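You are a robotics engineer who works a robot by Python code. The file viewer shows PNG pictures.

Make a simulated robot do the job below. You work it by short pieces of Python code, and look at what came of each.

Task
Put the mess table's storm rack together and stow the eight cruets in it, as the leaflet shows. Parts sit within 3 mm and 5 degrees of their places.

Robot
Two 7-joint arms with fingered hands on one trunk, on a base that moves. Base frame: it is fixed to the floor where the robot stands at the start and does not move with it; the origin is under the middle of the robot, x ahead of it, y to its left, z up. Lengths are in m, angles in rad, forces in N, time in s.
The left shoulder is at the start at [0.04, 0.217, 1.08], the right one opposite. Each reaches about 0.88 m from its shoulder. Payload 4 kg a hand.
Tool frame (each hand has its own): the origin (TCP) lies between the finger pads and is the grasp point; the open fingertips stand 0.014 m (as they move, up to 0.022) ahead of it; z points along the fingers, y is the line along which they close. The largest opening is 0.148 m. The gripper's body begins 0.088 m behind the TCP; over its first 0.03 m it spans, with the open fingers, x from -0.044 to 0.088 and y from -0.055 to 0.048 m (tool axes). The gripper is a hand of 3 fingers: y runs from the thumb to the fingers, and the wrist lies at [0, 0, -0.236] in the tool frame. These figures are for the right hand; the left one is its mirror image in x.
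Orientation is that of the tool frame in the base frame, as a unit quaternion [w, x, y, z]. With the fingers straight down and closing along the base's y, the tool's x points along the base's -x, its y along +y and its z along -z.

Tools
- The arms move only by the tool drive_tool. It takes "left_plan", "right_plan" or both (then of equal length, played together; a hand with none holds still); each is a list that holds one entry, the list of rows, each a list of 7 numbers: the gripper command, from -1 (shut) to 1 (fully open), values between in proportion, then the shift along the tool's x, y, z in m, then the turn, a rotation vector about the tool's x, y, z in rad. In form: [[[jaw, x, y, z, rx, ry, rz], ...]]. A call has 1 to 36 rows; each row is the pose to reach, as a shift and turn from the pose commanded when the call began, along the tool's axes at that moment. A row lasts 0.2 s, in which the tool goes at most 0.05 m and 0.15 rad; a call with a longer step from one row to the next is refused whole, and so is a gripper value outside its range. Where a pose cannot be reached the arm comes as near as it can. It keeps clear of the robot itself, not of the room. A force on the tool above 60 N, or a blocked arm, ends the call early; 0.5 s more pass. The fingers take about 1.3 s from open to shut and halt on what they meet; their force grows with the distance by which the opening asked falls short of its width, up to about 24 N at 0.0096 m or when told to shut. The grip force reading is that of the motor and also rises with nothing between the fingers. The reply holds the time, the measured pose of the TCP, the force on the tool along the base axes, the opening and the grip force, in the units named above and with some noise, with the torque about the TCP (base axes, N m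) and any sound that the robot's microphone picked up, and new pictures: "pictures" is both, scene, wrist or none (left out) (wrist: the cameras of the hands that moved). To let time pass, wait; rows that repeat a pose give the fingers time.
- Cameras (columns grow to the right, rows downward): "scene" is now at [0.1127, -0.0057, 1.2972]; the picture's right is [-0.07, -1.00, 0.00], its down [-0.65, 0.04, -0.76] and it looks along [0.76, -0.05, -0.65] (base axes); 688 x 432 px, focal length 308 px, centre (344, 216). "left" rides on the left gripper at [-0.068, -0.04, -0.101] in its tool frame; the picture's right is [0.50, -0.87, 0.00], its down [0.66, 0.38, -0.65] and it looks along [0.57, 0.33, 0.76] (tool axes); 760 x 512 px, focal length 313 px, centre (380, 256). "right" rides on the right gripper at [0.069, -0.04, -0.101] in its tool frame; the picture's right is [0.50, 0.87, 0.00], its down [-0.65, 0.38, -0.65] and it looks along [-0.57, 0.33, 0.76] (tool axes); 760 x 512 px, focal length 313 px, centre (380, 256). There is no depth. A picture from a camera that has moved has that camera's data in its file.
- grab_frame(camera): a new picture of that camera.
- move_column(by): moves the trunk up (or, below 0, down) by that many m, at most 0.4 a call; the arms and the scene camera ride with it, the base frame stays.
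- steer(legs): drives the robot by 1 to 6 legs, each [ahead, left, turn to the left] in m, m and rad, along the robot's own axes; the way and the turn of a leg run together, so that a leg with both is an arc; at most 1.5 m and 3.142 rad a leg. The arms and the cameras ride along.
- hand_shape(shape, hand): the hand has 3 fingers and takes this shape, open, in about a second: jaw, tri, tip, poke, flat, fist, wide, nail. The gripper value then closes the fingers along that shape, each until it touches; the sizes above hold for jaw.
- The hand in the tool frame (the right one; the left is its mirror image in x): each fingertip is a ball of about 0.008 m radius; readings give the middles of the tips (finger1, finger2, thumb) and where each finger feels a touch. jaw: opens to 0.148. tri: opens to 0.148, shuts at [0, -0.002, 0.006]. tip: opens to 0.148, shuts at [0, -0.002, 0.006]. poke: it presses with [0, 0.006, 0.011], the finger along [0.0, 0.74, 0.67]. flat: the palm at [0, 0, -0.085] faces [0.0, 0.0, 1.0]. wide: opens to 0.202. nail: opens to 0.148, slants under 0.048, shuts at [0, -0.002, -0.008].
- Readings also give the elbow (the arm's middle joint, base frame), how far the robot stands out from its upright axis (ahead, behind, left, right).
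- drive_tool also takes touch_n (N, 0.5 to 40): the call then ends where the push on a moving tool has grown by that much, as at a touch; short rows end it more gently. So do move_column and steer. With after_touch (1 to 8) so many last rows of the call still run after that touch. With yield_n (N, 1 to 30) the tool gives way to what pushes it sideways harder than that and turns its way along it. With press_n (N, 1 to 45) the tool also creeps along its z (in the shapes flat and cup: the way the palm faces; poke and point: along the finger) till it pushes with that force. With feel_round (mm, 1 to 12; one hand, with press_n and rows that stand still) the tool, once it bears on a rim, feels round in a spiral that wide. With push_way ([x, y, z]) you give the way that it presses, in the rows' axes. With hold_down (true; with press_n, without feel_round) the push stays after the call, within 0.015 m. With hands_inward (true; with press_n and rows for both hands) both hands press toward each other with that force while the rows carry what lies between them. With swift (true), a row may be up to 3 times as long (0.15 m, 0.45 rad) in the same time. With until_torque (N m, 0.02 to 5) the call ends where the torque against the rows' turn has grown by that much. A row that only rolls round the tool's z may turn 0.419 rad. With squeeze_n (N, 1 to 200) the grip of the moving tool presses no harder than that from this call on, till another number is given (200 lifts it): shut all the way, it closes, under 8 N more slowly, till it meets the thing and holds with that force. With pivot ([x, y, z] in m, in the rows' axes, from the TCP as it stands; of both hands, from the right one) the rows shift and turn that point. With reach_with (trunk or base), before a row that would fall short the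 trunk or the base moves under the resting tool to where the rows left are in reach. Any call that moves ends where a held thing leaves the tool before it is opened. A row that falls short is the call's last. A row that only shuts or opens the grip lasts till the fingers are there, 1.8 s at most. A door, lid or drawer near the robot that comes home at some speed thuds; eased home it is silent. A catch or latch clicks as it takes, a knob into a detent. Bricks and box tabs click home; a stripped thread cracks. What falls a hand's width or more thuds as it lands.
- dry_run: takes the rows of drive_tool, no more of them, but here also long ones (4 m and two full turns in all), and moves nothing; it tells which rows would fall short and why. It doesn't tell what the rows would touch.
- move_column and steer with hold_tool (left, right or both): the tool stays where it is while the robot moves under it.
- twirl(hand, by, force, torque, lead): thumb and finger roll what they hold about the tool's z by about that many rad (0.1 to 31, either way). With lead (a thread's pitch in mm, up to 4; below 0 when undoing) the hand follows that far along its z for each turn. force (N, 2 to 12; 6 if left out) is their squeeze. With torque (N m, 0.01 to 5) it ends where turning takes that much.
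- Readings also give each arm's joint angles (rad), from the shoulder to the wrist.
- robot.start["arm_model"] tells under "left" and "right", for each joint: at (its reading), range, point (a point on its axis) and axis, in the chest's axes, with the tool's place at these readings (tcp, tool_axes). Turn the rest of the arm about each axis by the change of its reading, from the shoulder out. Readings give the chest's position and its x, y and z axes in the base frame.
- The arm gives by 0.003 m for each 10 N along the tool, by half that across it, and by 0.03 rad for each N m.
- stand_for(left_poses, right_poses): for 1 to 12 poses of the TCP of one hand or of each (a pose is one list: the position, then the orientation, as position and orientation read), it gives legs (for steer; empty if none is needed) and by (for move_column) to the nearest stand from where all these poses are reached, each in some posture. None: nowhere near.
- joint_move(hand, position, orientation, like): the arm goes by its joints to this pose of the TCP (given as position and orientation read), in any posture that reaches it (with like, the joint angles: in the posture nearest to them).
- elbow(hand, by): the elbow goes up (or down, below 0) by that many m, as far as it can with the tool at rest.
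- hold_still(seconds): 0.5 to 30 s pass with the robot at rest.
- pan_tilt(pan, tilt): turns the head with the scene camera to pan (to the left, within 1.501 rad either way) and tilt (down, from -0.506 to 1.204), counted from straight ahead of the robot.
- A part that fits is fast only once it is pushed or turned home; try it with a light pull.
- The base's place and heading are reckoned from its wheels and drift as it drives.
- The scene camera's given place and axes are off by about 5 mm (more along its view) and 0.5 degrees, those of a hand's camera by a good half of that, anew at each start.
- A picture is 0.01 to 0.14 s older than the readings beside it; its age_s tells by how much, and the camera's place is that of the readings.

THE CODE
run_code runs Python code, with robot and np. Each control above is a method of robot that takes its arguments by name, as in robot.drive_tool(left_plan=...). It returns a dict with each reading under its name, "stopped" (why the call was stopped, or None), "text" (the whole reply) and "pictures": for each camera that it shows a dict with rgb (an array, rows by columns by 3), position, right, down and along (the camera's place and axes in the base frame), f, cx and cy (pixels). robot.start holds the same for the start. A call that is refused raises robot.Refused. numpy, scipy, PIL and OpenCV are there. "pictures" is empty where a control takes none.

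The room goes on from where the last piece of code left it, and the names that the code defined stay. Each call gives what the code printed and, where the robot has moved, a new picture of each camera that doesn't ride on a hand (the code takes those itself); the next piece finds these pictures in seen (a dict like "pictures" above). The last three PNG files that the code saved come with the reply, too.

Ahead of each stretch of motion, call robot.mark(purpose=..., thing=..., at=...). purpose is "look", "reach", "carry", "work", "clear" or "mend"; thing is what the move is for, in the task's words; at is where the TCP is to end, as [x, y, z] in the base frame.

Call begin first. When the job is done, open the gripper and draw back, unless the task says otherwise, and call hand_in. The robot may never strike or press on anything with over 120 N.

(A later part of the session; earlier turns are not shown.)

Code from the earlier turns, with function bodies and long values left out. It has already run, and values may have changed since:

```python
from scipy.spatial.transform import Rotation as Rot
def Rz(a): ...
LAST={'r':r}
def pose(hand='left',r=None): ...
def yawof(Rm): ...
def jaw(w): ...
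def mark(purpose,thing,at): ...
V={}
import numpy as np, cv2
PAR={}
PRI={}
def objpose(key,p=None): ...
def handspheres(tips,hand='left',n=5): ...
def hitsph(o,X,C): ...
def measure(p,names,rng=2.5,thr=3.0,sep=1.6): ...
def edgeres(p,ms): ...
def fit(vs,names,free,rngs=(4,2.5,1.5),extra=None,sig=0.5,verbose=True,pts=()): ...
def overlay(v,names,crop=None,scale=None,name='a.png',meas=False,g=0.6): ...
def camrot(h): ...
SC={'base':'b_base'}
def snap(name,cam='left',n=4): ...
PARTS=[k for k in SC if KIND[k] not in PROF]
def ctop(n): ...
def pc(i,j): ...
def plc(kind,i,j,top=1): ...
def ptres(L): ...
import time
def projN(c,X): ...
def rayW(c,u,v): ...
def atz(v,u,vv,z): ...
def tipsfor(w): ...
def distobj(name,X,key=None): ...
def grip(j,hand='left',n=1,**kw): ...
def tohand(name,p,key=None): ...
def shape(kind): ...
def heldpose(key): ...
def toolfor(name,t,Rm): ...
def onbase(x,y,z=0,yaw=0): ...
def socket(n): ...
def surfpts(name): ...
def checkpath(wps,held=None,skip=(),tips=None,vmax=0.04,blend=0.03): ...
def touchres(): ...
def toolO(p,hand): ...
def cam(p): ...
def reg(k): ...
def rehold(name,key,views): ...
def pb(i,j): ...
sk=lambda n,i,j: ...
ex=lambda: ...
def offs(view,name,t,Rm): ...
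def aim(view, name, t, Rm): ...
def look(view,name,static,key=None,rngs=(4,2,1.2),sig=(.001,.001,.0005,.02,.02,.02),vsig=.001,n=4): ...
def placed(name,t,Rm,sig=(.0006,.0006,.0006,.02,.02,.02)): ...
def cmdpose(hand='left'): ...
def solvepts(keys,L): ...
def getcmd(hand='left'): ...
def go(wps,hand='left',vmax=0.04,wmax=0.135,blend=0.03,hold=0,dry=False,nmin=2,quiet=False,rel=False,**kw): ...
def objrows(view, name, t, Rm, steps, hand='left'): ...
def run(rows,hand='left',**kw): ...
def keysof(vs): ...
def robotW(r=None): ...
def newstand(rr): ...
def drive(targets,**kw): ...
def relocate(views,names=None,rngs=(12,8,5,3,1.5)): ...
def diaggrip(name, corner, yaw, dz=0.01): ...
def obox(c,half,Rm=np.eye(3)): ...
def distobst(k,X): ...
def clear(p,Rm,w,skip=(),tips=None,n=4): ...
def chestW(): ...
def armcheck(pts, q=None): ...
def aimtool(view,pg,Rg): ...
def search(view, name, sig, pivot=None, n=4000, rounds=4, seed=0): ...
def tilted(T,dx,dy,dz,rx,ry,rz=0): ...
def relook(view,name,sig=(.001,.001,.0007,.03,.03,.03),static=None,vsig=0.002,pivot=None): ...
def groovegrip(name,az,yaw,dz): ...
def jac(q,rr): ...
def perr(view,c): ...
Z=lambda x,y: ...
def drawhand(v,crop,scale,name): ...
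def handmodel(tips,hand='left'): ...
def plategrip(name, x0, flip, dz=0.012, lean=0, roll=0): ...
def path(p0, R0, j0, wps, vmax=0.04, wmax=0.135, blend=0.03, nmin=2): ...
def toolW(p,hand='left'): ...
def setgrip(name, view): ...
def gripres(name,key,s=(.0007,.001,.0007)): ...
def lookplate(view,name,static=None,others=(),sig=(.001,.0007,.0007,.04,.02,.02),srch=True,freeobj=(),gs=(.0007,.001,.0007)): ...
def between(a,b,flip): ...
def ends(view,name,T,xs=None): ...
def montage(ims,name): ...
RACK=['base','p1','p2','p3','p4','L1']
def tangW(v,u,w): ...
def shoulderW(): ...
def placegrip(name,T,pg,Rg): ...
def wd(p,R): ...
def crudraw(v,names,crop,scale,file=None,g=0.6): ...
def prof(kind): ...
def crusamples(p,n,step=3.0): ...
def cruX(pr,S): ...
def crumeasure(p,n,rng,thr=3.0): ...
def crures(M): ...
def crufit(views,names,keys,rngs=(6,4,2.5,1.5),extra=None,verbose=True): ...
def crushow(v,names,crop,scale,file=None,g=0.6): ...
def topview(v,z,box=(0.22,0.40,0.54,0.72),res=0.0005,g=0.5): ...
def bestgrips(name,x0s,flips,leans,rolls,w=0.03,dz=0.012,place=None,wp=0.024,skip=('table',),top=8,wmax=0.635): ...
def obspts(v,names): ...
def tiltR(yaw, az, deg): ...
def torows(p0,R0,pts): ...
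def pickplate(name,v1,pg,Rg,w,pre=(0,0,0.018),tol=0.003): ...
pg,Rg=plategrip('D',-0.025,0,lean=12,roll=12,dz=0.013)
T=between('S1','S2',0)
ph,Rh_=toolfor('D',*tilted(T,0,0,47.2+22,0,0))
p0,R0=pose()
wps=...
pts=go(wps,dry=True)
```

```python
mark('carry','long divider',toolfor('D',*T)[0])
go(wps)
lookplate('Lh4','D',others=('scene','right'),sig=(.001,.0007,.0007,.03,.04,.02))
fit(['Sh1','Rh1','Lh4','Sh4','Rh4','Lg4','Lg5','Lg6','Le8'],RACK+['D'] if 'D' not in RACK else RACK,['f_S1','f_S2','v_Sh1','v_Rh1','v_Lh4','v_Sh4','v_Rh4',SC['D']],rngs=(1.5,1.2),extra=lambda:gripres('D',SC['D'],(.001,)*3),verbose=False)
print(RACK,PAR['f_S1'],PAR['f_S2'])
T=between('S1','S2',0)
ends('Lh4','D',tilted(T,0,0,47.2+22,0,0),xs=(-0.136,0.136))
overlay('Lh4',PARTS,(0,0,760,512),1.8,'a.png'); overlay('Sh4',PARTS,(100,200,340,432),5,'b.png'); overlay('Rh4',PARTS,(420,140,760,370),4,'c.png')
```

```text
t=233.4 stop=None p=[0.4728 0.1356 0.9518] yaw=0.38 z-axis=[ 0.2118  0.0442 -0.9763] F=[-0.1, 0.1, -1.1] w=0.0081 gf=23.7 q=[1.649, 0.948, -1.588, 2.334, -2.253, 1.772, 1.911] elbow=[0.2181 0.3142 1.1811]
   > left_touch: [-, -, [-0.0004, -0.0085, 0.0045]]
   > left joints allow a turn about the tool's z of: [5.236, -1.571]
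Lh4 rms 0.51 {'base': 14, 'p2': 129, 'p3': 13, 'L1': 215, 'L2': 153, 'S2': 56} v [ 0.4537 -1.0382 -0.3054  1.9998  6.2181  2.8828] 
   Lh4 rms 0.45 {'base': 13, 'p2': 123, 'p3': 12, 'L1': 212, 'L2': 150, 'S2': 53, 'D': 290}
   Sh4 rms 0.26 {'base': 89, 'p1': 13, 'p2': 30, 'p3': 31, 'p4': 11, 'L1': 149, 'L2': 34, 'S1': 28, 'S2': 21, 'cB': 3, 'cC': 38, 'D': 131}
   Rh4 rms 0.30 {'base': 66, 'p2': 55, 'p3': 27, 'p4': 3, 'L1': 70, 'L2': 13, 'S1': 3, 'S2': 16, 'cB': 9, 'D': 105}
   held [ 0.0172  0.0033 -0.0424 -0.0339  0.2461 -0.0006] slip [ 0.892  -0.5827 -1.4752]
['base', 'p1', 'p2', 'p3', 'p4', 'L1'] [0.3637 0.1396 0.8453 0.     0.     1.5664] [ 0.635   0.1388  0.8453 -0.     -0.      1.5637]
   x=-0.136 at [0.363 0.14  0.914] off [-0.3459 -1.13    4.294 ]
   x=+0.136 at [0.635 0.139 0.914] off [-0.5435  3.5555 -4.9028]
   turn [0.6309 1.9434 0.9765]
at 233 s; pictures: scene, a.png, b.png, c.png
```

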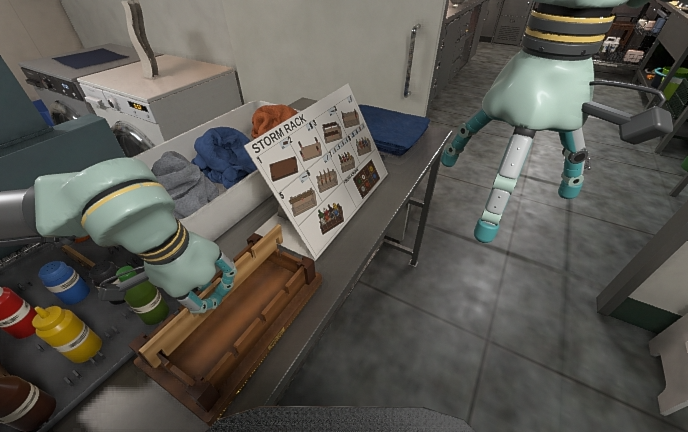

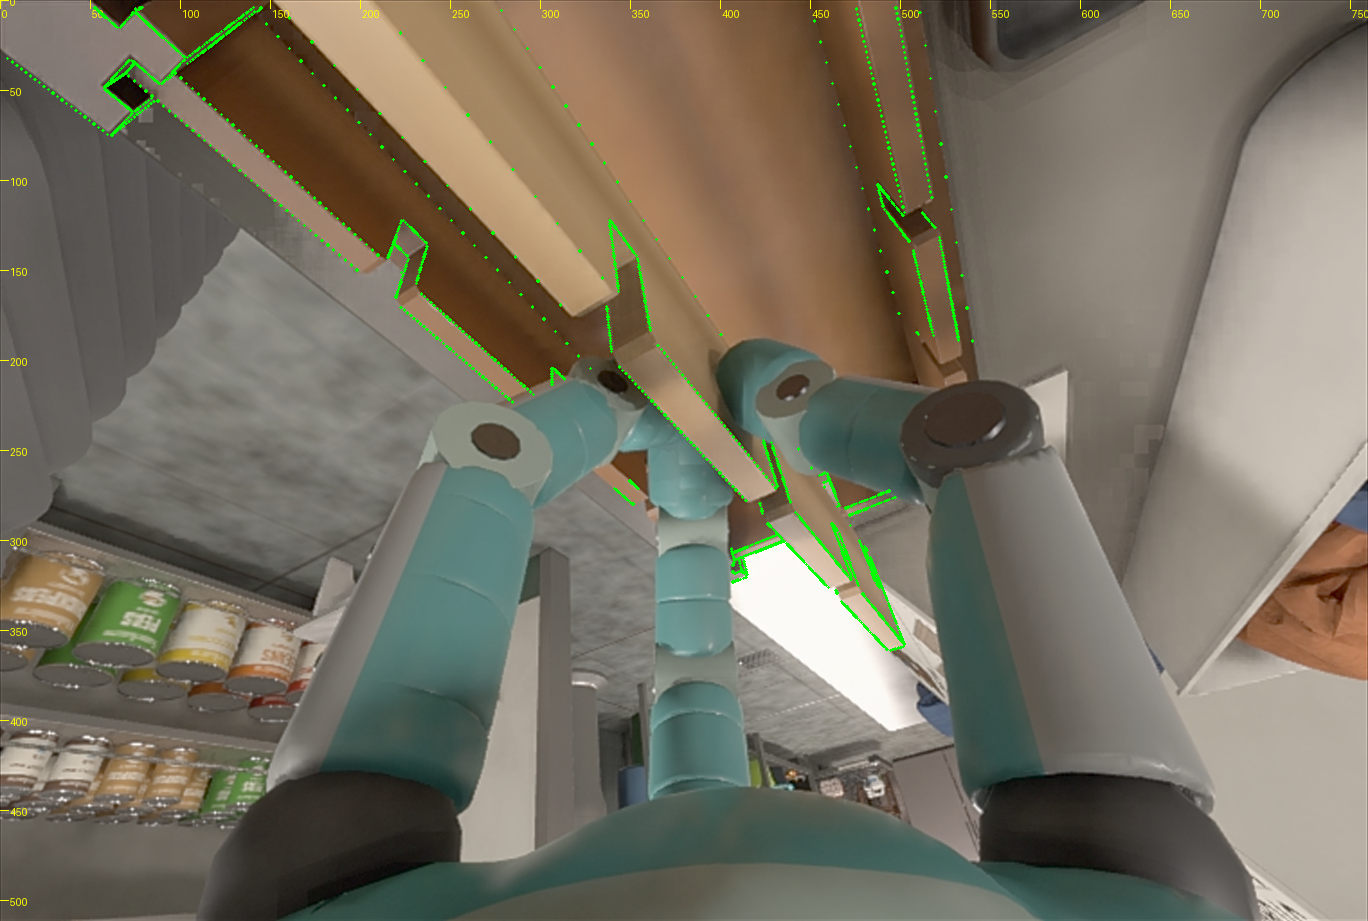

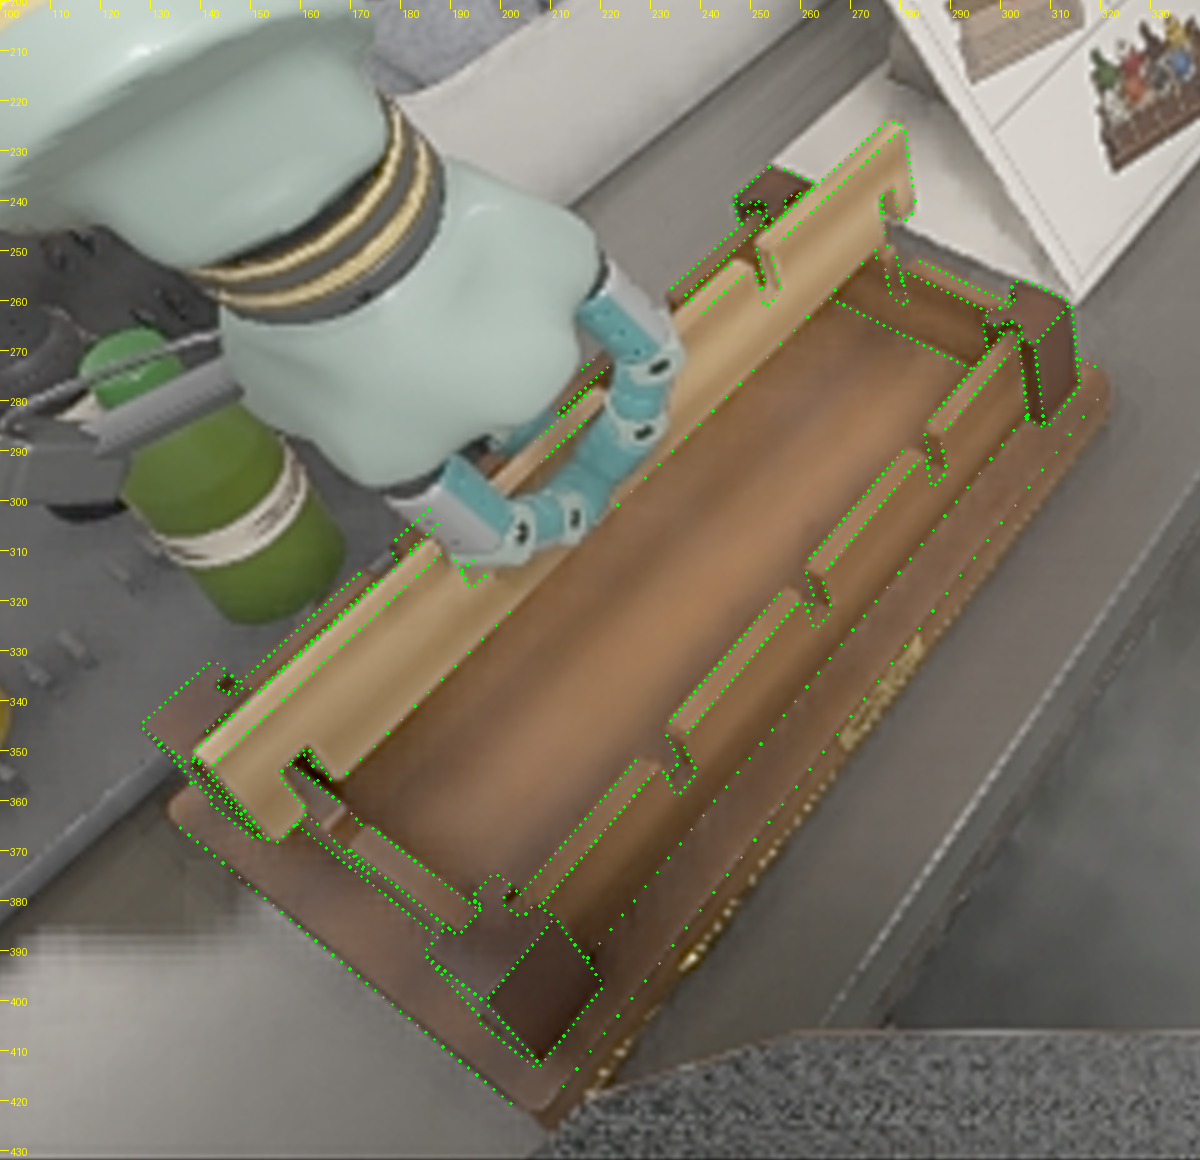

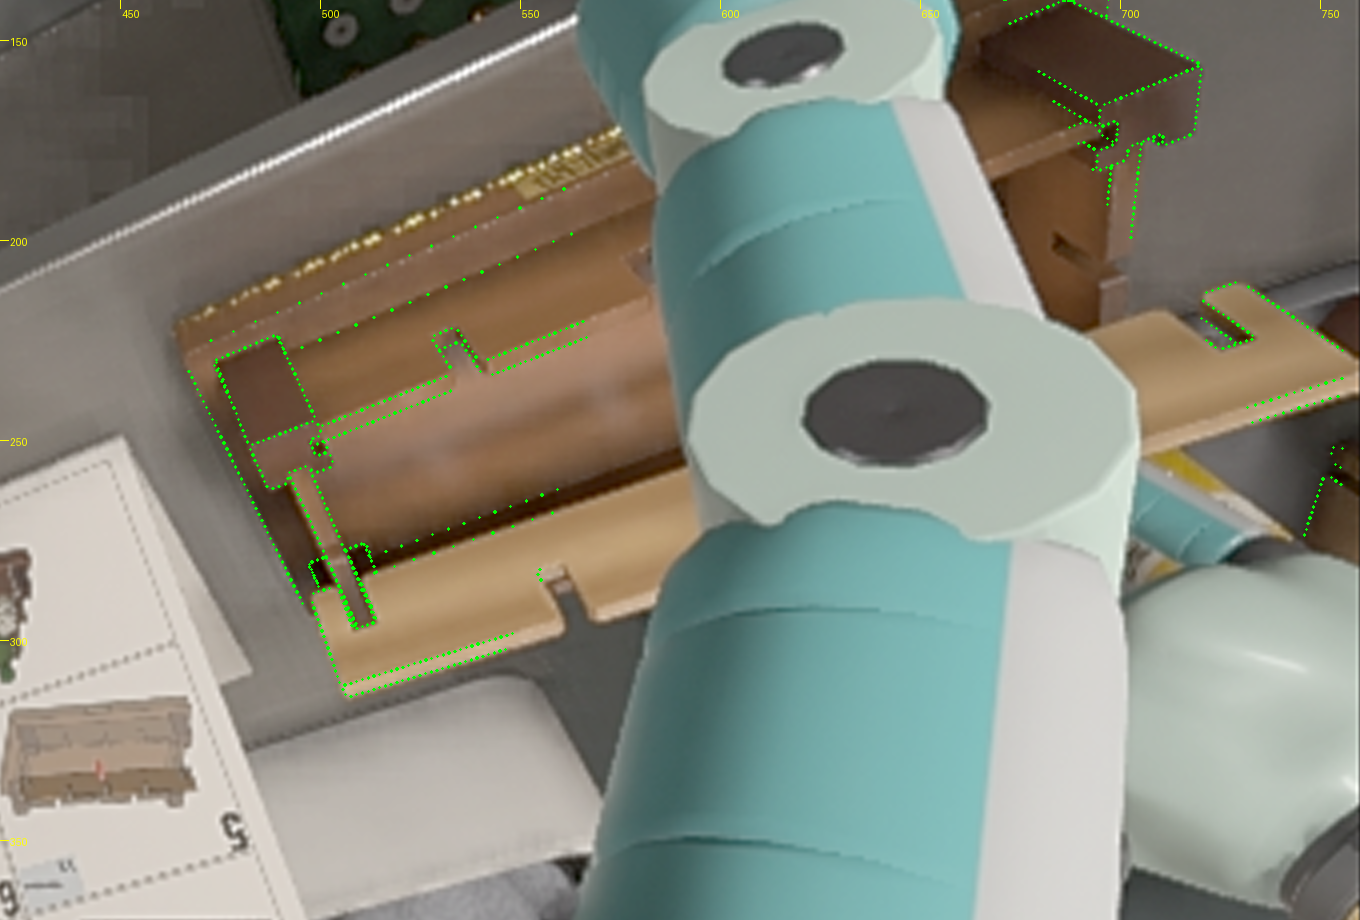

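```python
RACK=['base','p1','p2','p3','p4','L1','L2','S1','S2']
vs=['Sh1','Rh1','Lh4','Sh4','Rh4','Lg4','Lg6','Lg8','Le8','Le4','Sf1','Ld8']
for k in ['f_'+n for n in RACK[1:]]: print(k,np.round(PAR[k],4),PRI[k][1])
print(PAR['b_base'],{k:PAR[k] for k in('long','short','div','cross','post') if k in PAR})
keepP={k:PAR[k].copy() for k in PAR}
fit(vs,RACK+['D'],['f_'+n for n in RACK[1:]]+['v_'+v for v in vs]+[SC['D']],rngs=(2,1.2),extra=lambda:gripres('D',SC['D'],(.001,)*3),verbose=True)
for k in ['f_'+n for n in RACK[1:]]: print(k,np.round(PAR[k],4))
T=between('S1','S2',0); print(T[0],yawof(T[1]))
ends('Lh4','D',tilted(T,0,0,47.2+22,0,0),xs=(-0.136,0.136))
```

```text
f_p1 [ 0.364   0.2074  0.834   0.002  -0.0019 -1.5694] [0.0006 0.0006 0.0006 0.02   0.02   0.02  ]
f_p2 [0.3634 0.0718 0.8343 0.01   0.0024 0.0085] [0.0006 0.0006 0.0006 0.02   0.02   0.02  ]
f_p3 [0.6346 0.0709 0.8343 0.0018 0.0022 1.5517] [0.0006 0.0006 0.0006 0.02   0.02   0.02  ]
f_p4 [ 0.6355  0.2066  0.8342  0.0034 -0.0027  3.1365] [0.0006 0.0006 0.0006 0.02   0.02   0.02  ]
f_L1 [ 0.499   0.072   0.8462  0.0052 -0.0036  3.1389] [0.001 0.001 0.001 0.03  0.01  0.01 ]
f_L2 [ 0.4992  0.2067  0.8459  0.0043 -0.0044 -0.0023] [0.0006 0.0006 0.0006 0.02   0.02   0.02  ]
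f_S1 [0.3637 0.1396 0.8453 0.     0.     1.5664] [0.0006 0.0006 0.0006 0.01   0.01   0.01  ]
f_S2 [ 0.635   0.1388  0.8453 -0.     -0.      1.5637] [0.0006 0.0006 0.0006 0.01   0.01   0.01  ]
[ 0.499   0.1391  0.8453 -0.0034] {'long': array([0.2544, 0.0471, 0.0234, 0.018 ]), 'short': array([0.1182, 0.0473, 0.0238, 0.018 ]), 'div': array([0.3035, 0.0474, 0.0236, 0.0236]), 'cross': array([0.1675, 0.0473, 0.018 , 0.0239]), 'post': array([0.0257, 0.0652, 0.0092, 0.0049])}
rms {'Sh1': (666, 0.21), 'Rh1': (323, 0.22), 'Lh4': (851, 0.27), 'Sh4': (562, 0.21), 'Rh4': (376, 0.23), 'Lg4': (939, 0.29), 'Lg6': (1070, 0.34), 'Lg8': (989, 0.31), 'Le8': (915, 0.3), 'Le4': (866, 0.26), 'Sf1': (658, 0.23), 'Ld8': (743, 0.27)}
  f_p1 [ 0.3638  0.2073  0.8344  0.0049  0.002  -1.5708] +- [0.12 0.14 0.1  2.49 1.88 3.65]
  f_p2 [ 0.3637  0.0716  0.8338  0.0044  0.0012 -0.0034] +- [0.09 0.18 0.11 2.65 1.37 1.64]
  f_p3 [ 0.6349  0.071   0.8341  0.0018 -0.0009  1.5592] +- [0.08 0.11 0.12 2.04 1.37 2.  ]
  f_p4 [ 0.6357  0.2064  0.8337 -0.0031 -0.0027  3.1461] +- [0.14 0.11 0.11 1.81 2.24 1.71]
  f_L1 [0.4991 0.0718 0.8458 0.005  0.0019 3.1385] +- [0.07 0.06 0.08 1.17 0.61 0.33]
  f_L2 [ 0.4991  0.2068  0.846   0.0021 -0.0004 -0.0032] +- [0.09 0.06 0.09 1.17 0.67 0.3 ]
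  f_S1 [0.3636 0.1393 0.8459 0.0029 0.0027 1.567 ] +- [0.08 0.08 0.08 1.23 1.55 0.68]
  f_S2 [ 0.6358  0.1384  0.8458  0.0001 -0.0022  1.5657] +- [0.06 0.12 0.13 2.19 1.26 0.81]
  h_Lh4 [ 0.0173  0.0032 -0.0429 -0.0318  0.2478 -0.0011] +- [0.09 0.06 0.1  1.42 0.68 0.36]
f_p1 [ 0.3638  0.2073  0.8344  0.0049  0.002  -1.5708]
f_p2 [ 0.3637  0.0716  0.8338  0.0044  0.0012 -0.0034]
f_p3 [ 0.6349  0.071   0.8341  0.0018 -0.0009  1.5592]
f_p4 [ 0.6357  0.2064  0.8337 -0.0031 -0.0027  3.1461]
f_L1 [0.4991 0.0718 0.8458 0.005  0.0019 3.1385]
f_L2 [ 0.4991  0.2068  0.846   0.0021 -0.0004 -0.0032]
f_S1 [0.3636 0.1393 0.8459 0.0029 0.0027 1.567 ]
f_S2 [ 0.6358  0.1384  0.8458  0.0001 -0.0022  1.5657]
[0.4997 0.1388 0.8453] -0.1996152847651953
   x=-0.136 at [0.364 0.139 0.914] off [-0.4674 -1.0738  4.1152]
   x=+0.136 at [0.636 0.138 0.914] off [-0.6622  3.6121 -5.0595]
   turn [0.6297 1.9384 0.9767]
at 233 s; pictures: none, as the robot has not moved
```

```python
T=(T[0]+[0,0,0.0005],T[1])
pa,Ra=aim('Lh4','D',*tilted(T,0,0,47.2+4,0,0))
go([(pa,Ra,-1,0.007)])
lookplate('Lh5','D',others=('scene','right'))
ends('Lh5','D',tilted(T,0,0,47.2+4,0,0),xs=(-0.136,0.136)); print(getcmd()[0]-pose()[0],np.degrees(Rot.from_matrix(getcmd()[1]@pose()[1].T).as_rotvec()))
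overlay('Sh5',PARTS,(100,200,340,432),5,'b.png'); overlay('Rh5',PARTS,(420,140,760,370),4,'c.png')
```

```text
t=234.9 stop=None p=[0.4711 0.1351 0.9353] yaw=-0.26 z-axis=[ 0.2424  0.0329 -0.9696] F=[-0.3, 0.9, -0.9] w=0.0081 gf=24.3 q=[1.592, 0.974, -1.592, 2.356, -2.3, 1.714, 1.927] elbow=[0.207  0.3173 1.1721]
   > left_touch: [-, -, [0.0001, -0.0073, 0.0052]]
   > left joints allow a turn about the tool's z of: [5.236, -1.571]
Lh5 rms 0.38 {'base': 10, 'p2': 93, 'p3': 30, 'L1': 202, 'L2': 147, 'S1': 35, 'S2': 53} v [ 0.7455 -0.6354 -0.8218 -0.3383  0.7424  0.717 ] 
   Lh5 rms 0.30 {'base': 10, 'p2': 87, 'p3': 28, 'L1': 200, 'L2': 147, 'S1': 29, 'S2': 53, 'D': 301}
   Sh5 rms 0.21 {'base': 90, 'p1': 20, 'p2': 31, 'p3': 32, 'p4': 19, 'L1': 153, 'L2': 52, 'S1': 29, 'S2': 36, 'cB': 2, 'cC': 5, 'D': 157}
   Rh5 rms 0.22 {'base': 67, 'p2': 56, 'p3': 28, 'p4': 8, 'L1': 66, 'S1': 14, 'S2': 16, 'cB': 5, 'D': 113}
   held [ 0.0173  0.0032 -0.0429 -0.0323  0.2488 -0.001 ] slip [ 1.0477 -0.4253 -0.9496]
   x=-0.136 at [0.364 0.139 0.897] off [-0.754 -0.129  0.809]
   x=+0.136 at [0.636 0.138 0.897] off [-0.7579  0.4297 -0.5507]
   turn [-0.0227  0.2864  0.1177]
[ 0.0009  0.0001 -0.0014] [-0.1485 -0.161  -0.2161]
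at 235 s; pictures: scene, b.png, c.png
```

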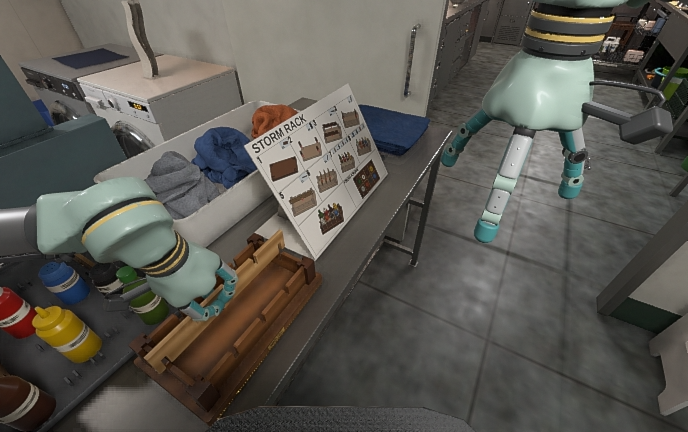

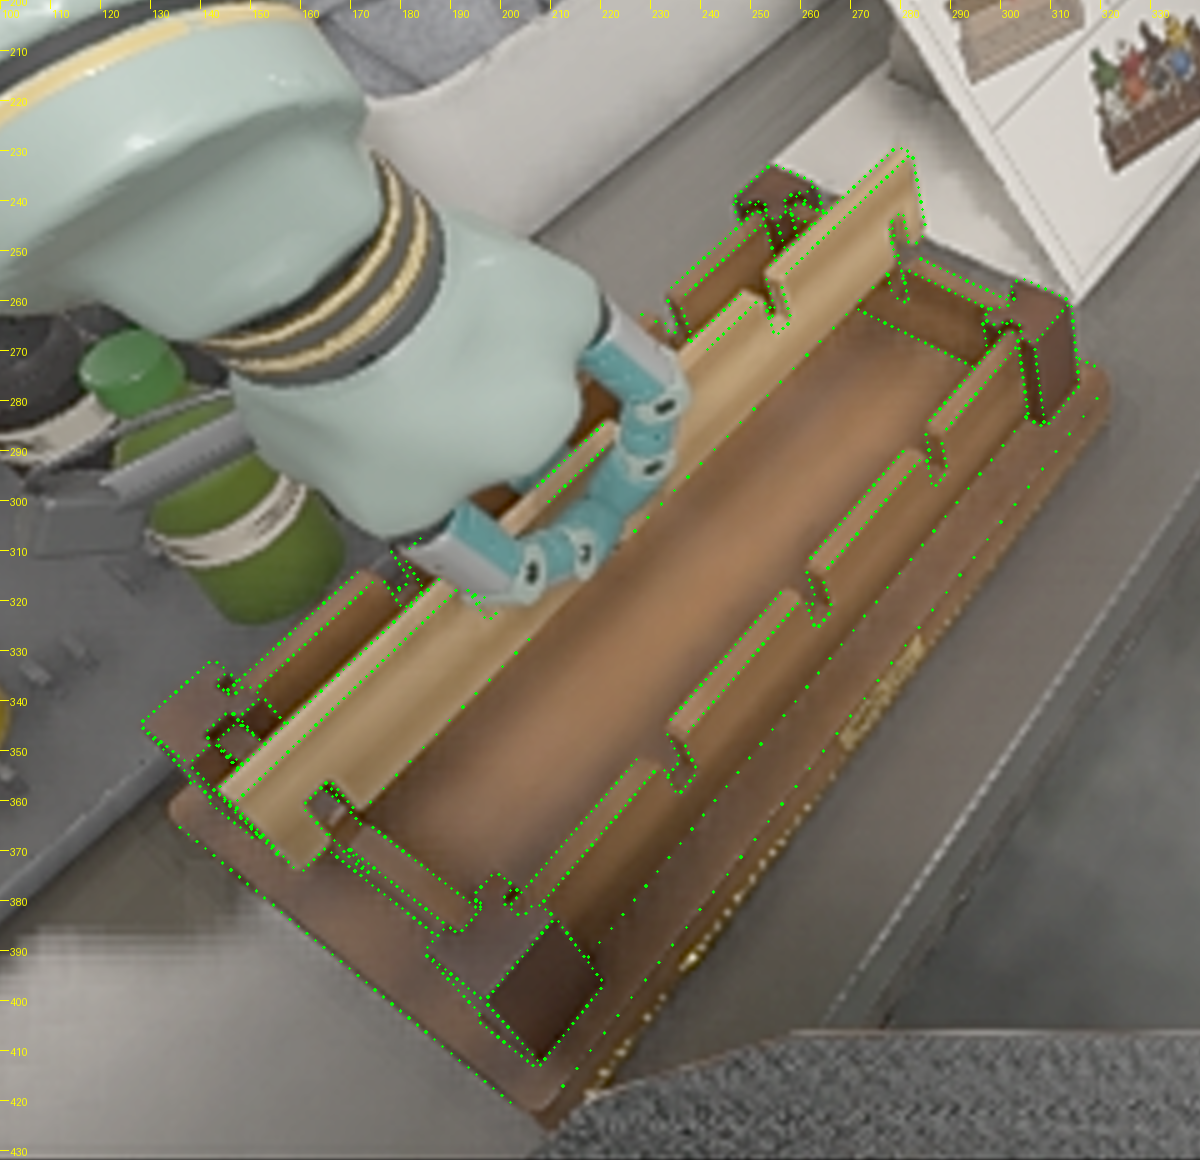

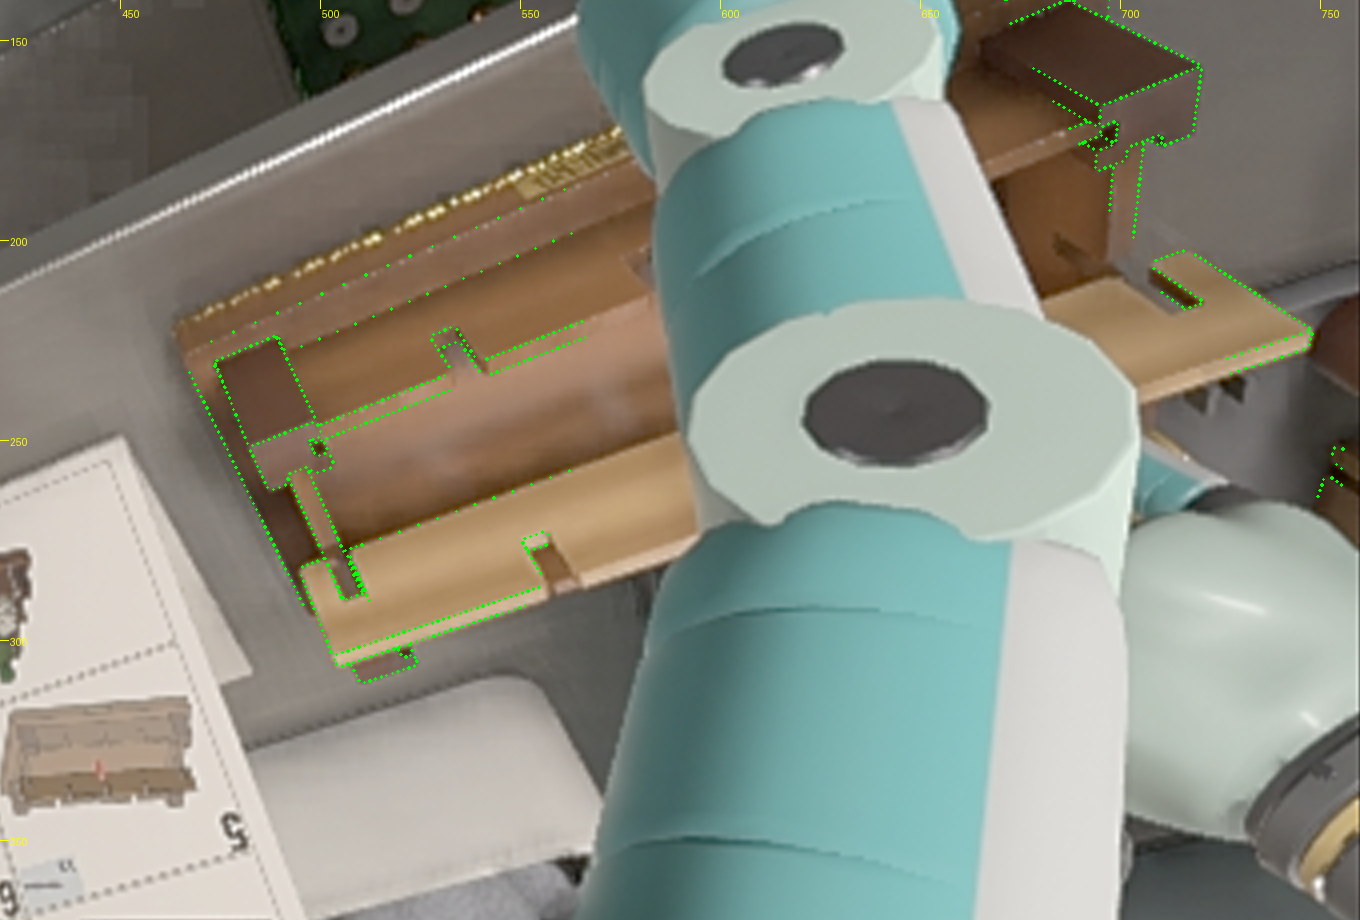

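```python
pa,Ra=aim('Lh5','D',*tilted(T,-0.4,0,-2.5,0,0)); pm,Rm_=aim('Lh5','D',*tilted(T,-0.4,0,47.2,0,0))
wps=[(pm,Ra,-1,0.003),(pa,Ra,-1)]
checkpath(wps,skip=('D',)); armcheck(go(wps,rel=True,vmax=0.005,dry=True))
go(wps,rel=True,vmax=0.005,touch_n=4,blend=0.003)
lookplate('Lh6','D',others=('scene','right'))
ends('Lh6','D',T,xs=(-0.136,0.136))
overlay('Sh6',PARTS,(100,200,340,432),5,'b.png'); overlay('Rh6',PARTS,(420,140,760,370),4,'c.png')
```

```text
clear ('hand', 'base') (19.4, array([0.471, 0.135, 0.881]))
  clear ('hand', 'L2') (22.1, array([0.471, 0.135, 0.881]))
  clear ('hand', 'L1') (25.4, array([0.471, 0.135, 0.881]))
  clear ('hand', 'p2') (40.5, array([0.471, 0.135, 0.881]))
  clear ('hand', 'table') (40.5, array([0.471, 0.135, 0.881]))
  clear ('hand', 'S1') (48.8, array([0.471, 0.135, 0.895]))
13 rows: every row is in reach
  arm: least clearance (np.float64(0.108), 'brown') ik error 0.0001 last q [ 1.46  0.97 -1.65  2.33 -2.43  1.62  1.97] elbow [0.2088 0.316  1.137 ]
t=238.2 stop=stopped in row 13 (left hand): the force on the tool changed by as much as was asked; the commanded pose now lies on the row's line, as far along as the tool got p=[0.4731 0.1338 0.8827] yaw=-0.34 z-axis=[ 0.2513  0.0255 -0.9676] F=[1.1, 0.3, 1.4] w=0.0081 gf=24.3 q=[1.457, 0.977, -1.632, 2.34, -2.429, 1.625, 1.967] elbow=[0.2029 0.3159 1.1393]
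   > left_touch: [-, -, [-0.0005, -0.0081, 0.005]]
   > left joints allow a turn about the tool's z of: [5.411, -1.571]
   > stopped in row 13 (left hand): the force on the tool changed by as much as was asked; the commanded pose now lies on the row's line, as far along as the tool got
Lh6 rms 0.46 {'base': 5, 'p2': 49, 'p3': 83, 'L1': 192, 'L2': 151, 'S1': 4, 'S2': 74} v [-0.279   1.3965  0.2176  1.4566  0.8095  0.9077] 
   Lh6 rms 0.32 {'base': 3, 'p2': 48, 'p3': 79, 'L1': 190, 'L2': 138, 'S1': 3, 'S2': 73, 'D': 299}
   Sh6 rms 0.23 {'base': 99, 'p1': 18, 'p2': 32, 'p3': 32, 'p4': 29, 'L1': 153, 'L2': 60, 'S1': 38, 'S2': 40, 'cB': 3, 'D': 132}
   Rh6 rms 0.22 {'base': 64, 'p2': 54, 'p3': 29, 'p4': 26, 'L1': 75, 'L2': 34, 'S1': 14, 'S2': 10, 'D': 84}
   held [ 0.0172  0.0031 -0.0429 -0.035   0.253  -0.0012] slip [ 1.1763 -0.3797 -1.0125]
   x=-0.136 at [0.364 0.139 0.846] off [ 0.5005  0.5891 -0.1476]
   x=+0.136 at [0.636 0.138 0.846] off [0.5002 0.3993 0.1917]
   turn [-0.4244 -0.0713 -0.0402]
at 238 s; pictures: scene, b.png, c.png
```

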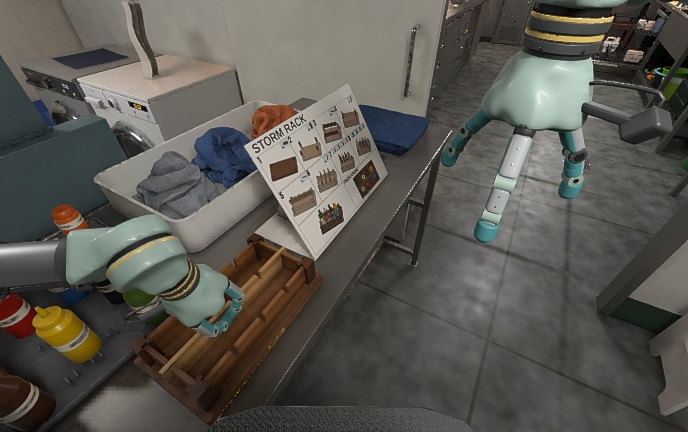

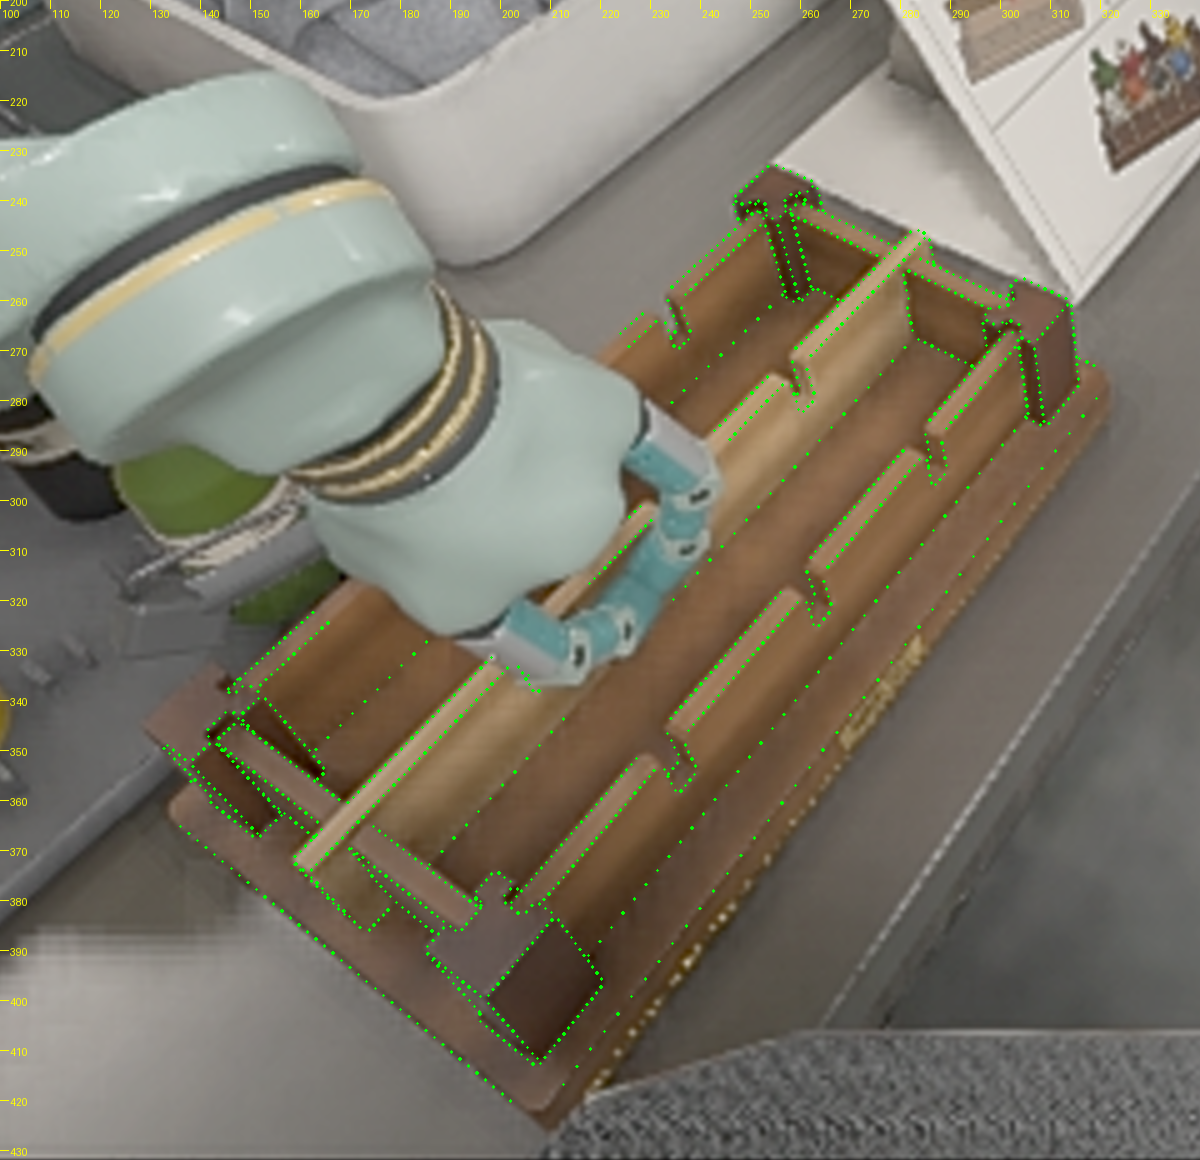

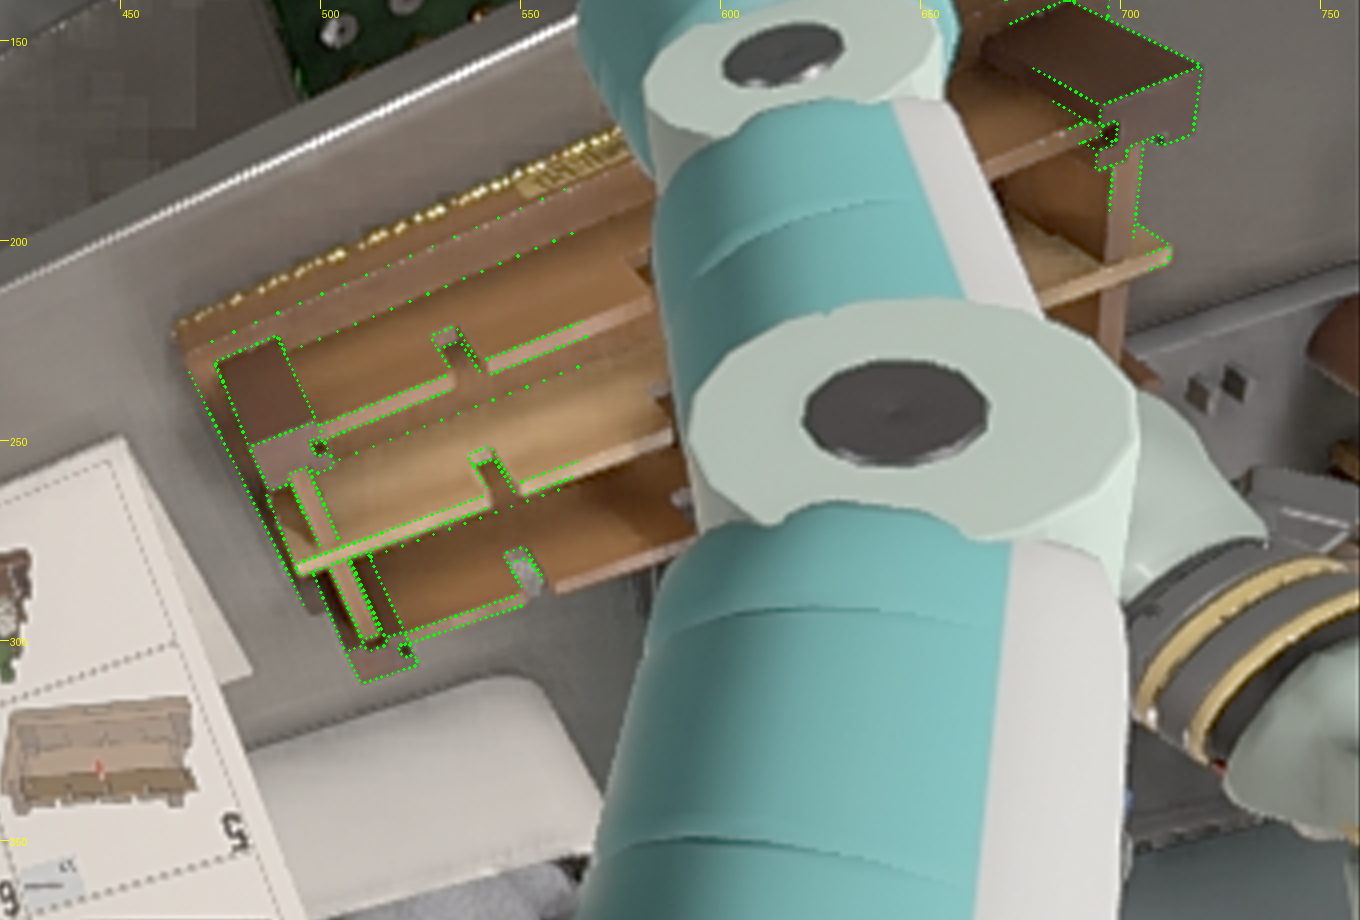

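```python
tipsC=LAST['r']['left_fingertips']
mark('clear','long divider',pose()[0]+[0,0,0.06])
grip(jaw(0.036))
placed('D',*T,sig=(.0008,.0008,.0008,.01,.01,.01)); RACK.append('D'); snap('Lh7'); snap('Sh7','scene'); snap('Rh7','right')
for v in('Sh7','Rh7'): V[v]['pair']='Lh7'
for v in('Lh7','Sh7','Rh7'): PRI['v_'+v]=(np.zeros(6),np.array([.002]*3+[.002]*3))
fit(['Lh7','Sh7','Rh7'],RACK,['f_D','v_Lh7','v_Sh7','v_Rh7'],rngs=(4,2,1.2),verbose=False); print(offs('Lh7','D',*T),PAR['f_D'])
def crossT(i,flip):
    # the line through the three notches
    P_=[]
    for n in('L1','D','L2'):
        t,Rm=objpose(SC[n]); sg=np.sign(Rm[0,0]); P_.append(t+Rm@np.array([sg*0.068*i,0,0]))
    P_=np.array(P_); d=P_[2]-P_[0]; c=np.array([(P_[0,0]+P_[2,0])/4+P_[1,0]/2,(P_[0,1]+P_[2,1])/4+P_[1,1]/2,0.8458])
    return c,Rz(np.arctan2(d[1],d[0])+np.pi*flip)
for i in(-1,0,1): print(crossT(i,0)[0],yawof(crossT(i,0)[1]))
print(np.round(handspheres(tipsC,n=6)[:14],4))
for dz in(0.005,0.008,0.012):
  for x0 in(0.030,0.034,0.038):
    for lean in (0,10):
      pg,Rg=plategrip('cB',x0,0,dz=dz,lean=lean); pp,Rp=placegrip('cB',crossT(0,0),pg,Rg)
      print(dz,x0,lean,clear(pp,Rp,0,tips=tipsC,skip=('cB',),n=2),clear(pp,Rp,0.02,skip=('cB',),n=2))
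```

```text
t=239.7 stop=None p=[0.472  0.1347 0.8826] yaw=-0.35 z-axis=[ 0.2516  0.0274 -0.9675] F=[-0.6, -0.6, 0.3] w=0.0366 gf=0.1 q=[1.456, 0.979, -1.632, 2.344, -2.431, 1.627, 1.97] elbow=[0.2033 0.3149 1.1368]
   > left_mean force: [0.18, -0.08, 0.46]
   > right_mean force: [0.08, 0.01, -0.01]
   > left joints allow a turn about the tool's z of: [5.411, -1.571]
   tips [[-0.0212, 0.0122, 0.0061], [0.0221, 0.0126, 0.0057], [-0.0002, -0.0261, 0.005]] torque [-0.01, -0.01, -0.03]
(array([0.3757, 0.6106, 0.0331]), array([ 0.2138, -0.0317,  0.0526])) [ 0.5001  0.1394  0.8458  0.0037 -0.0006 -0.0026]
[0.4316 0.1396 0.8458] 89.99832665378932
[0.4996 0.1394 0.8458] 89.99828641647206
[0.5676 0.1392 0.8458] 89.99824617532775
[[-0.0229  0.0291 -0.088   0.012 ]
 [-0.0238  0.0303 -0.081   0.012 ]
 [-0.0248  0.0316 -0.074   0.012 ]
 [-0.0258  0.0328 -0.067   0.012 ]
 [-0.0267  0.034  -0.06    0.012 ]
 [-0.0277  0.0353 -0.053   0.012 ]
 [-0.0287  0.0365 -0.046   0.012 ]
 [-0.0297  0.0377 -0.039   0.012 ]
 [-0.0297  0.0377 -0.039   0.0115]
 [-0.0268  0.0341 -0.0328  0.0113]
 [-0.024   0.0305 -0.0266  0.0111]
 [-0.0211  0.0269 -0.0204  0.0109]
 [-0.0183  0.0233 -0.0142  0.0107]
 [-0.0154  0.0197 -0.008   0.0105]]
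0.005 0.03 0 [('D', 3.4), ('L2', 5.9)] [('D', -5.1), ('L2', 0.0)]
0.005 0.03 10 [('D', -0.1), ('L2', 9.9)] [('D', -8.3), ('L2', 4.4)]
0.005 0.034 0 [('L2', 2.7), ('D', 6.7)] [('L2', -2.7), ('D', -2.1)]
0.005 0.034 10 [('D', 3.4), ('L2', 6.9)] [('D', -6.9), ('L2', 1.3)]
0.005 0.038 0 [('L2', 0.1), ('D', 10.3)] [('L2', -5.4), ('D', 0.5)]
0.005 0.038 10 [('L2', 4.0), ('D', 6.5)] [('D', -4.6), ('L2', -2.1)]
0.008 0.03 0 [('D', 1.8), ('L2', 4.4)] [('D', -7.0), ('L2', -2.0)]
0.008 0.03 10 [('D', -1.4), ('L2', 8.3)] [('D', -10.2), ('L2', 2.7)]
0.008 0.034 0 [('L2', 0.9), ('D', 5.4)] [('L2', -4.9), ('D', -4.4)]
0.008 0.034 10 [('D', 1.5), ('L2', 4.9)] [('D', -8.7), ('L2', -0.6)]
0.008 0.038 0 [('L2', -2.2), ('D', 9.2)] [('L2', -7.7), ('D', -1.6)]
0.008 0.038 10 [('L2', 2.0), ('D', 4.6)] [('D', -6.7), ('L2', -3.6)]
0.012 0.03 0 [('D', 0.4), ('L2', 2.3)] [('D', -10.0), ('L2', -4.9)]
0.012 0.03 10 [('D', -4.1), ('L2', 6.7)] [('D', -10.5), ('L2', 0.6)]
0.012 0.034 0 [('L2', -0.6), ('D', 3.7)] [('L2', -7.3), ('D', -7.1)]
0.012 0.034 10 [('D', -0.9), ('L2', 3.0)] [('D', -10.5), ('L2', -2.9)]
0.012 0.038 0 [('L2', -4.5), ('D', 7.2)] [('L2', -10.1), ('D', -4.2)]
0.012 0.038 10 [('L2', -0.6), ('D', 2.6)] [('D', -7.4), ('L2', -5.9)]
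at 240 s; pictures: scene
```

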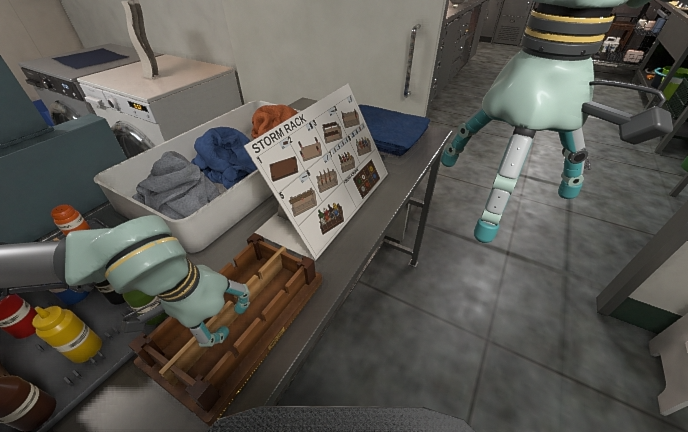

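```python
def relheight(name,pg,Rg,Tt,w=0.018,need=1.5):
    pp,Rp=placegrip(name,Tt,pg,Rg)
    for h in np.arange(0,0.03,0.002):
        if clear(pp+[0,0,h],Rp,w,skip=(name,),n=1)[0][1]>=need: break
    return round(h*1000),round(yawof(Rp)),round(float(wd(pp,Rp)),3)
def crossgrips(name,i,x0s=(-0.04,-0.034,0.034,0.04),leans=(-14,-7,0,7,14),rolls=(-5,0,5),dz=0.009,top=8,w=0.032):
    out=[]
    for flip in(0,1):
      for x0 in x0s:
        for rl in rolls:
          for lean in leans:
            pg,Rg=plategrip(name,x0,flip,dz=dz,lean=lean,roll=rl)
            if wd(pg,Rg)>0.638: continue
            cl=min((clear(pg+[0,0,d],Rg,w,skip=(name,'table'),n=1)[0] for d in(0,0.02,0.045)),key=lambda a:a[1])
            if cl[1]<3: continue
            pg0,Rg0=plategrip(name,x0,flip,dz=dz,lean=lean,roll=np.clip(rl,-2,2))
            rh=relheight(name,pg0,Rg0,crossT(i,0))
            out.append((min(cl[1],10)-rh[0]*0.5,'flip',flip,x0,'roll',rl,'lean',lean,cl,round(float(wd(pg,Rg)),3),rh))
    out.sort(key=lambda a:-a[0])
    for o_ in out[:top]: print(o_)
t0=time.time()
for n,i in(('cA',-1),('cB',0),('cC',1)): print(n); crossgrips(n,i)
print(time.time()-t0)
```

```text
cA
(5.0, 'flip', 0, -0.034, 'roll', -5, 'lean', 0, ('white', 39.9), 0.619, (10, 90, 0.317))
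(5.0, 'flip', 0, -0.034, 'roll', 0, 'lean', 0, ('white', 37.2), 0.618, (10, 90, 0.325))
(5.0, 'flip', 0, -0.034, 'roll', 5, 'lean', 0, ('white', 34.6), 0.618, (10, 90, 0.332))
(5.0, 'flip', 1, -0.034, 'roll', -5, 'lean', 0, ('cB', 69.8), 0.618, (10, -90, 0.325))
(5.0, 'flip', 1, -0.034, 'roll', 0, 'lean', 0, ('box', 70.8), 0.618, (10, -90, 0.318))
(5.0, 'flip', 1, -0.034, 'roll', 5, 'lean', 0, ('box', 71.5), 0.62, (10, -90, 0.31))
(4.0, 'flip', 0, -0.034, 'roll', -5, 'lean', 7, ('white', 33.5), 0.59, (12, 90, 0.305))
(4.0, 'flip', 0, 0.04, 'roll', -5, 'lean', 14, ('box', 58.6), 0.635, (12, 90, 0.326))
cB
(1.4000000000000004, 'flip', 0, 0.034, 'roll', 5, 'lean', 0, ('white', 6.4), 0.553, (10, 90, 0.424))
(1.1999999999999993, 'flip', 0, 0.04, 'roll', -5, 'lean', 0, ('red', 9.2), 0.555, (16, 90, 0.413))
(0.5, 'flip', 0, 0.034, 'roll', -5, 'lean', -7, ('white', 7.5), 0.579, (14, 90, 0.427))
(0.09999999999999964, 'flip', 0, 0.04, 'roll', 5, 'lean', 7, ('white', 7.1), 0.53, (14, 90, 0.413))
(0.0, 'flip', 0, 0.034, 'roll', 0, 'lean', -7, ('red', 7.0), 0.58, (14, 90, 0.434))
(-0.40000000000000036, 'flip', 0, 0.034, 'roll', 0, 'lean', 0, ('white', 4.6), 0.551, (10, 90, 0.417))
(-0.7999999999999998, 'flip', 0, 0.034, 'roll', -5, 'lean', -14, ('red', 7.2), 0.608, (16, 90, 0.445))
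(-0.7999999999999998, 'flip', 0, 0.04, 'roll', 0, 'lean', 0, ('red', 7.2), 0.557, (16, 90, 0.42))
cC
(4.0, 'flip', 0, 0.04, 'roll', -5, 'lean', 14, ('orange', 12.2), 0.635, (12, 90, 0.447))
(3.0, 'flip', 1, 0.04, 'roll', 5, 'lean', -14, ('blue', 16.2), 0.632, (14, -90, 0.44))
(2.0, 'flip', 0, 0.034, 'roll', -5, 'lean', 14, ('orange', 17.2), 0.629, (16, 90, 0.445))
(2.0, 'flip', 0, 0.034, 'roll', 0, 'lean', 14, ('orange', 14.1), 0.638, (16, 90, 0.453))
(2.0, 'flip', 1, 0.034, 'roll', 0, 'lean', -14, ('blue', 11.9), 0.634, (16, -90, 0.445))
(1.0, 'flip', 1, 0.034, 'roll', 5, 'lean', -14, ('blue', 10.6), 0.626, (18, -90, 0.438))
4.410346508026123
at 240 s; pictures: none, as the robot has not moved
```

```python
for x0 in(0.034,0.036,0.038):
  for rl in(0,3,6):
    for lean in(-4,0):
        pg,Rg=plategrip('cB',x0,0,dz=0.008,lean=lean,roll=rl); pg0,Rg0=plategrip('cB',x0,0,dz=0.008,lean=lean,roll=min(rl,2))
        print(x0,rl,lean,[min(dict(clear(pg+[0,0,d],Rg,0.03,skip=('cB','table'),n=6))[k] for d in(0,0.02,0.04)) for k in('white','red')],relheight('cB',pg0,Rg0,crossT(-1,0),w=0.015,need=1))
```

```text
0.034 0 -4 [7.2, 9.0] (10, 90, 0.372)
0.034 0 0 [5.0, 10.7] (8, 90, 0.361)
0.034 3 -4 [8.1, 6.5] (10, 90, 0.378)
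0.034 3 0 [6.1, 9.1] (8, 90, 0.368)
0.034 6 -4 [8.9, 4.1] (10, 90, 0.378)
0.034 6 0 [7.0, 6.9] (8, 90, 0.368)
0.036 0 -4 [9.1, 7.6] (12, 90, 0.373)
0.036 0 0 [6.8, 9.5] (10, 90, 0.363)
0.036 3 -4 [10.0, 5.2] (12, 90, 0.38)
0.036 3 0 [7.9, 7.6] (10, 90, 0.369)
0.036 6 -4 [10.7, 2.7] (12, 90, 0.38)
0.036 6 0 [8.8, 5.5] (10, 90, 0.369)
0.038 0 -4 [11.0, 6.2] (12, 90, 0.374)
0.038 0 0 [8.7, 8.5] (12, 90, 0.364)
0.038 3 -4 [11.9, 3.9] (14, 90, 0.381)
0.038 3 0 [9.8, 6.2] (12, 90, 0.37)
0.038 6 -4 [12.6, 1.3] (14, 90, 0.381)
0.038 6 0 [10.7, 4.0] (12, 90, 0.37)
at 240 s; pictures: none, as the robot has not moved
```

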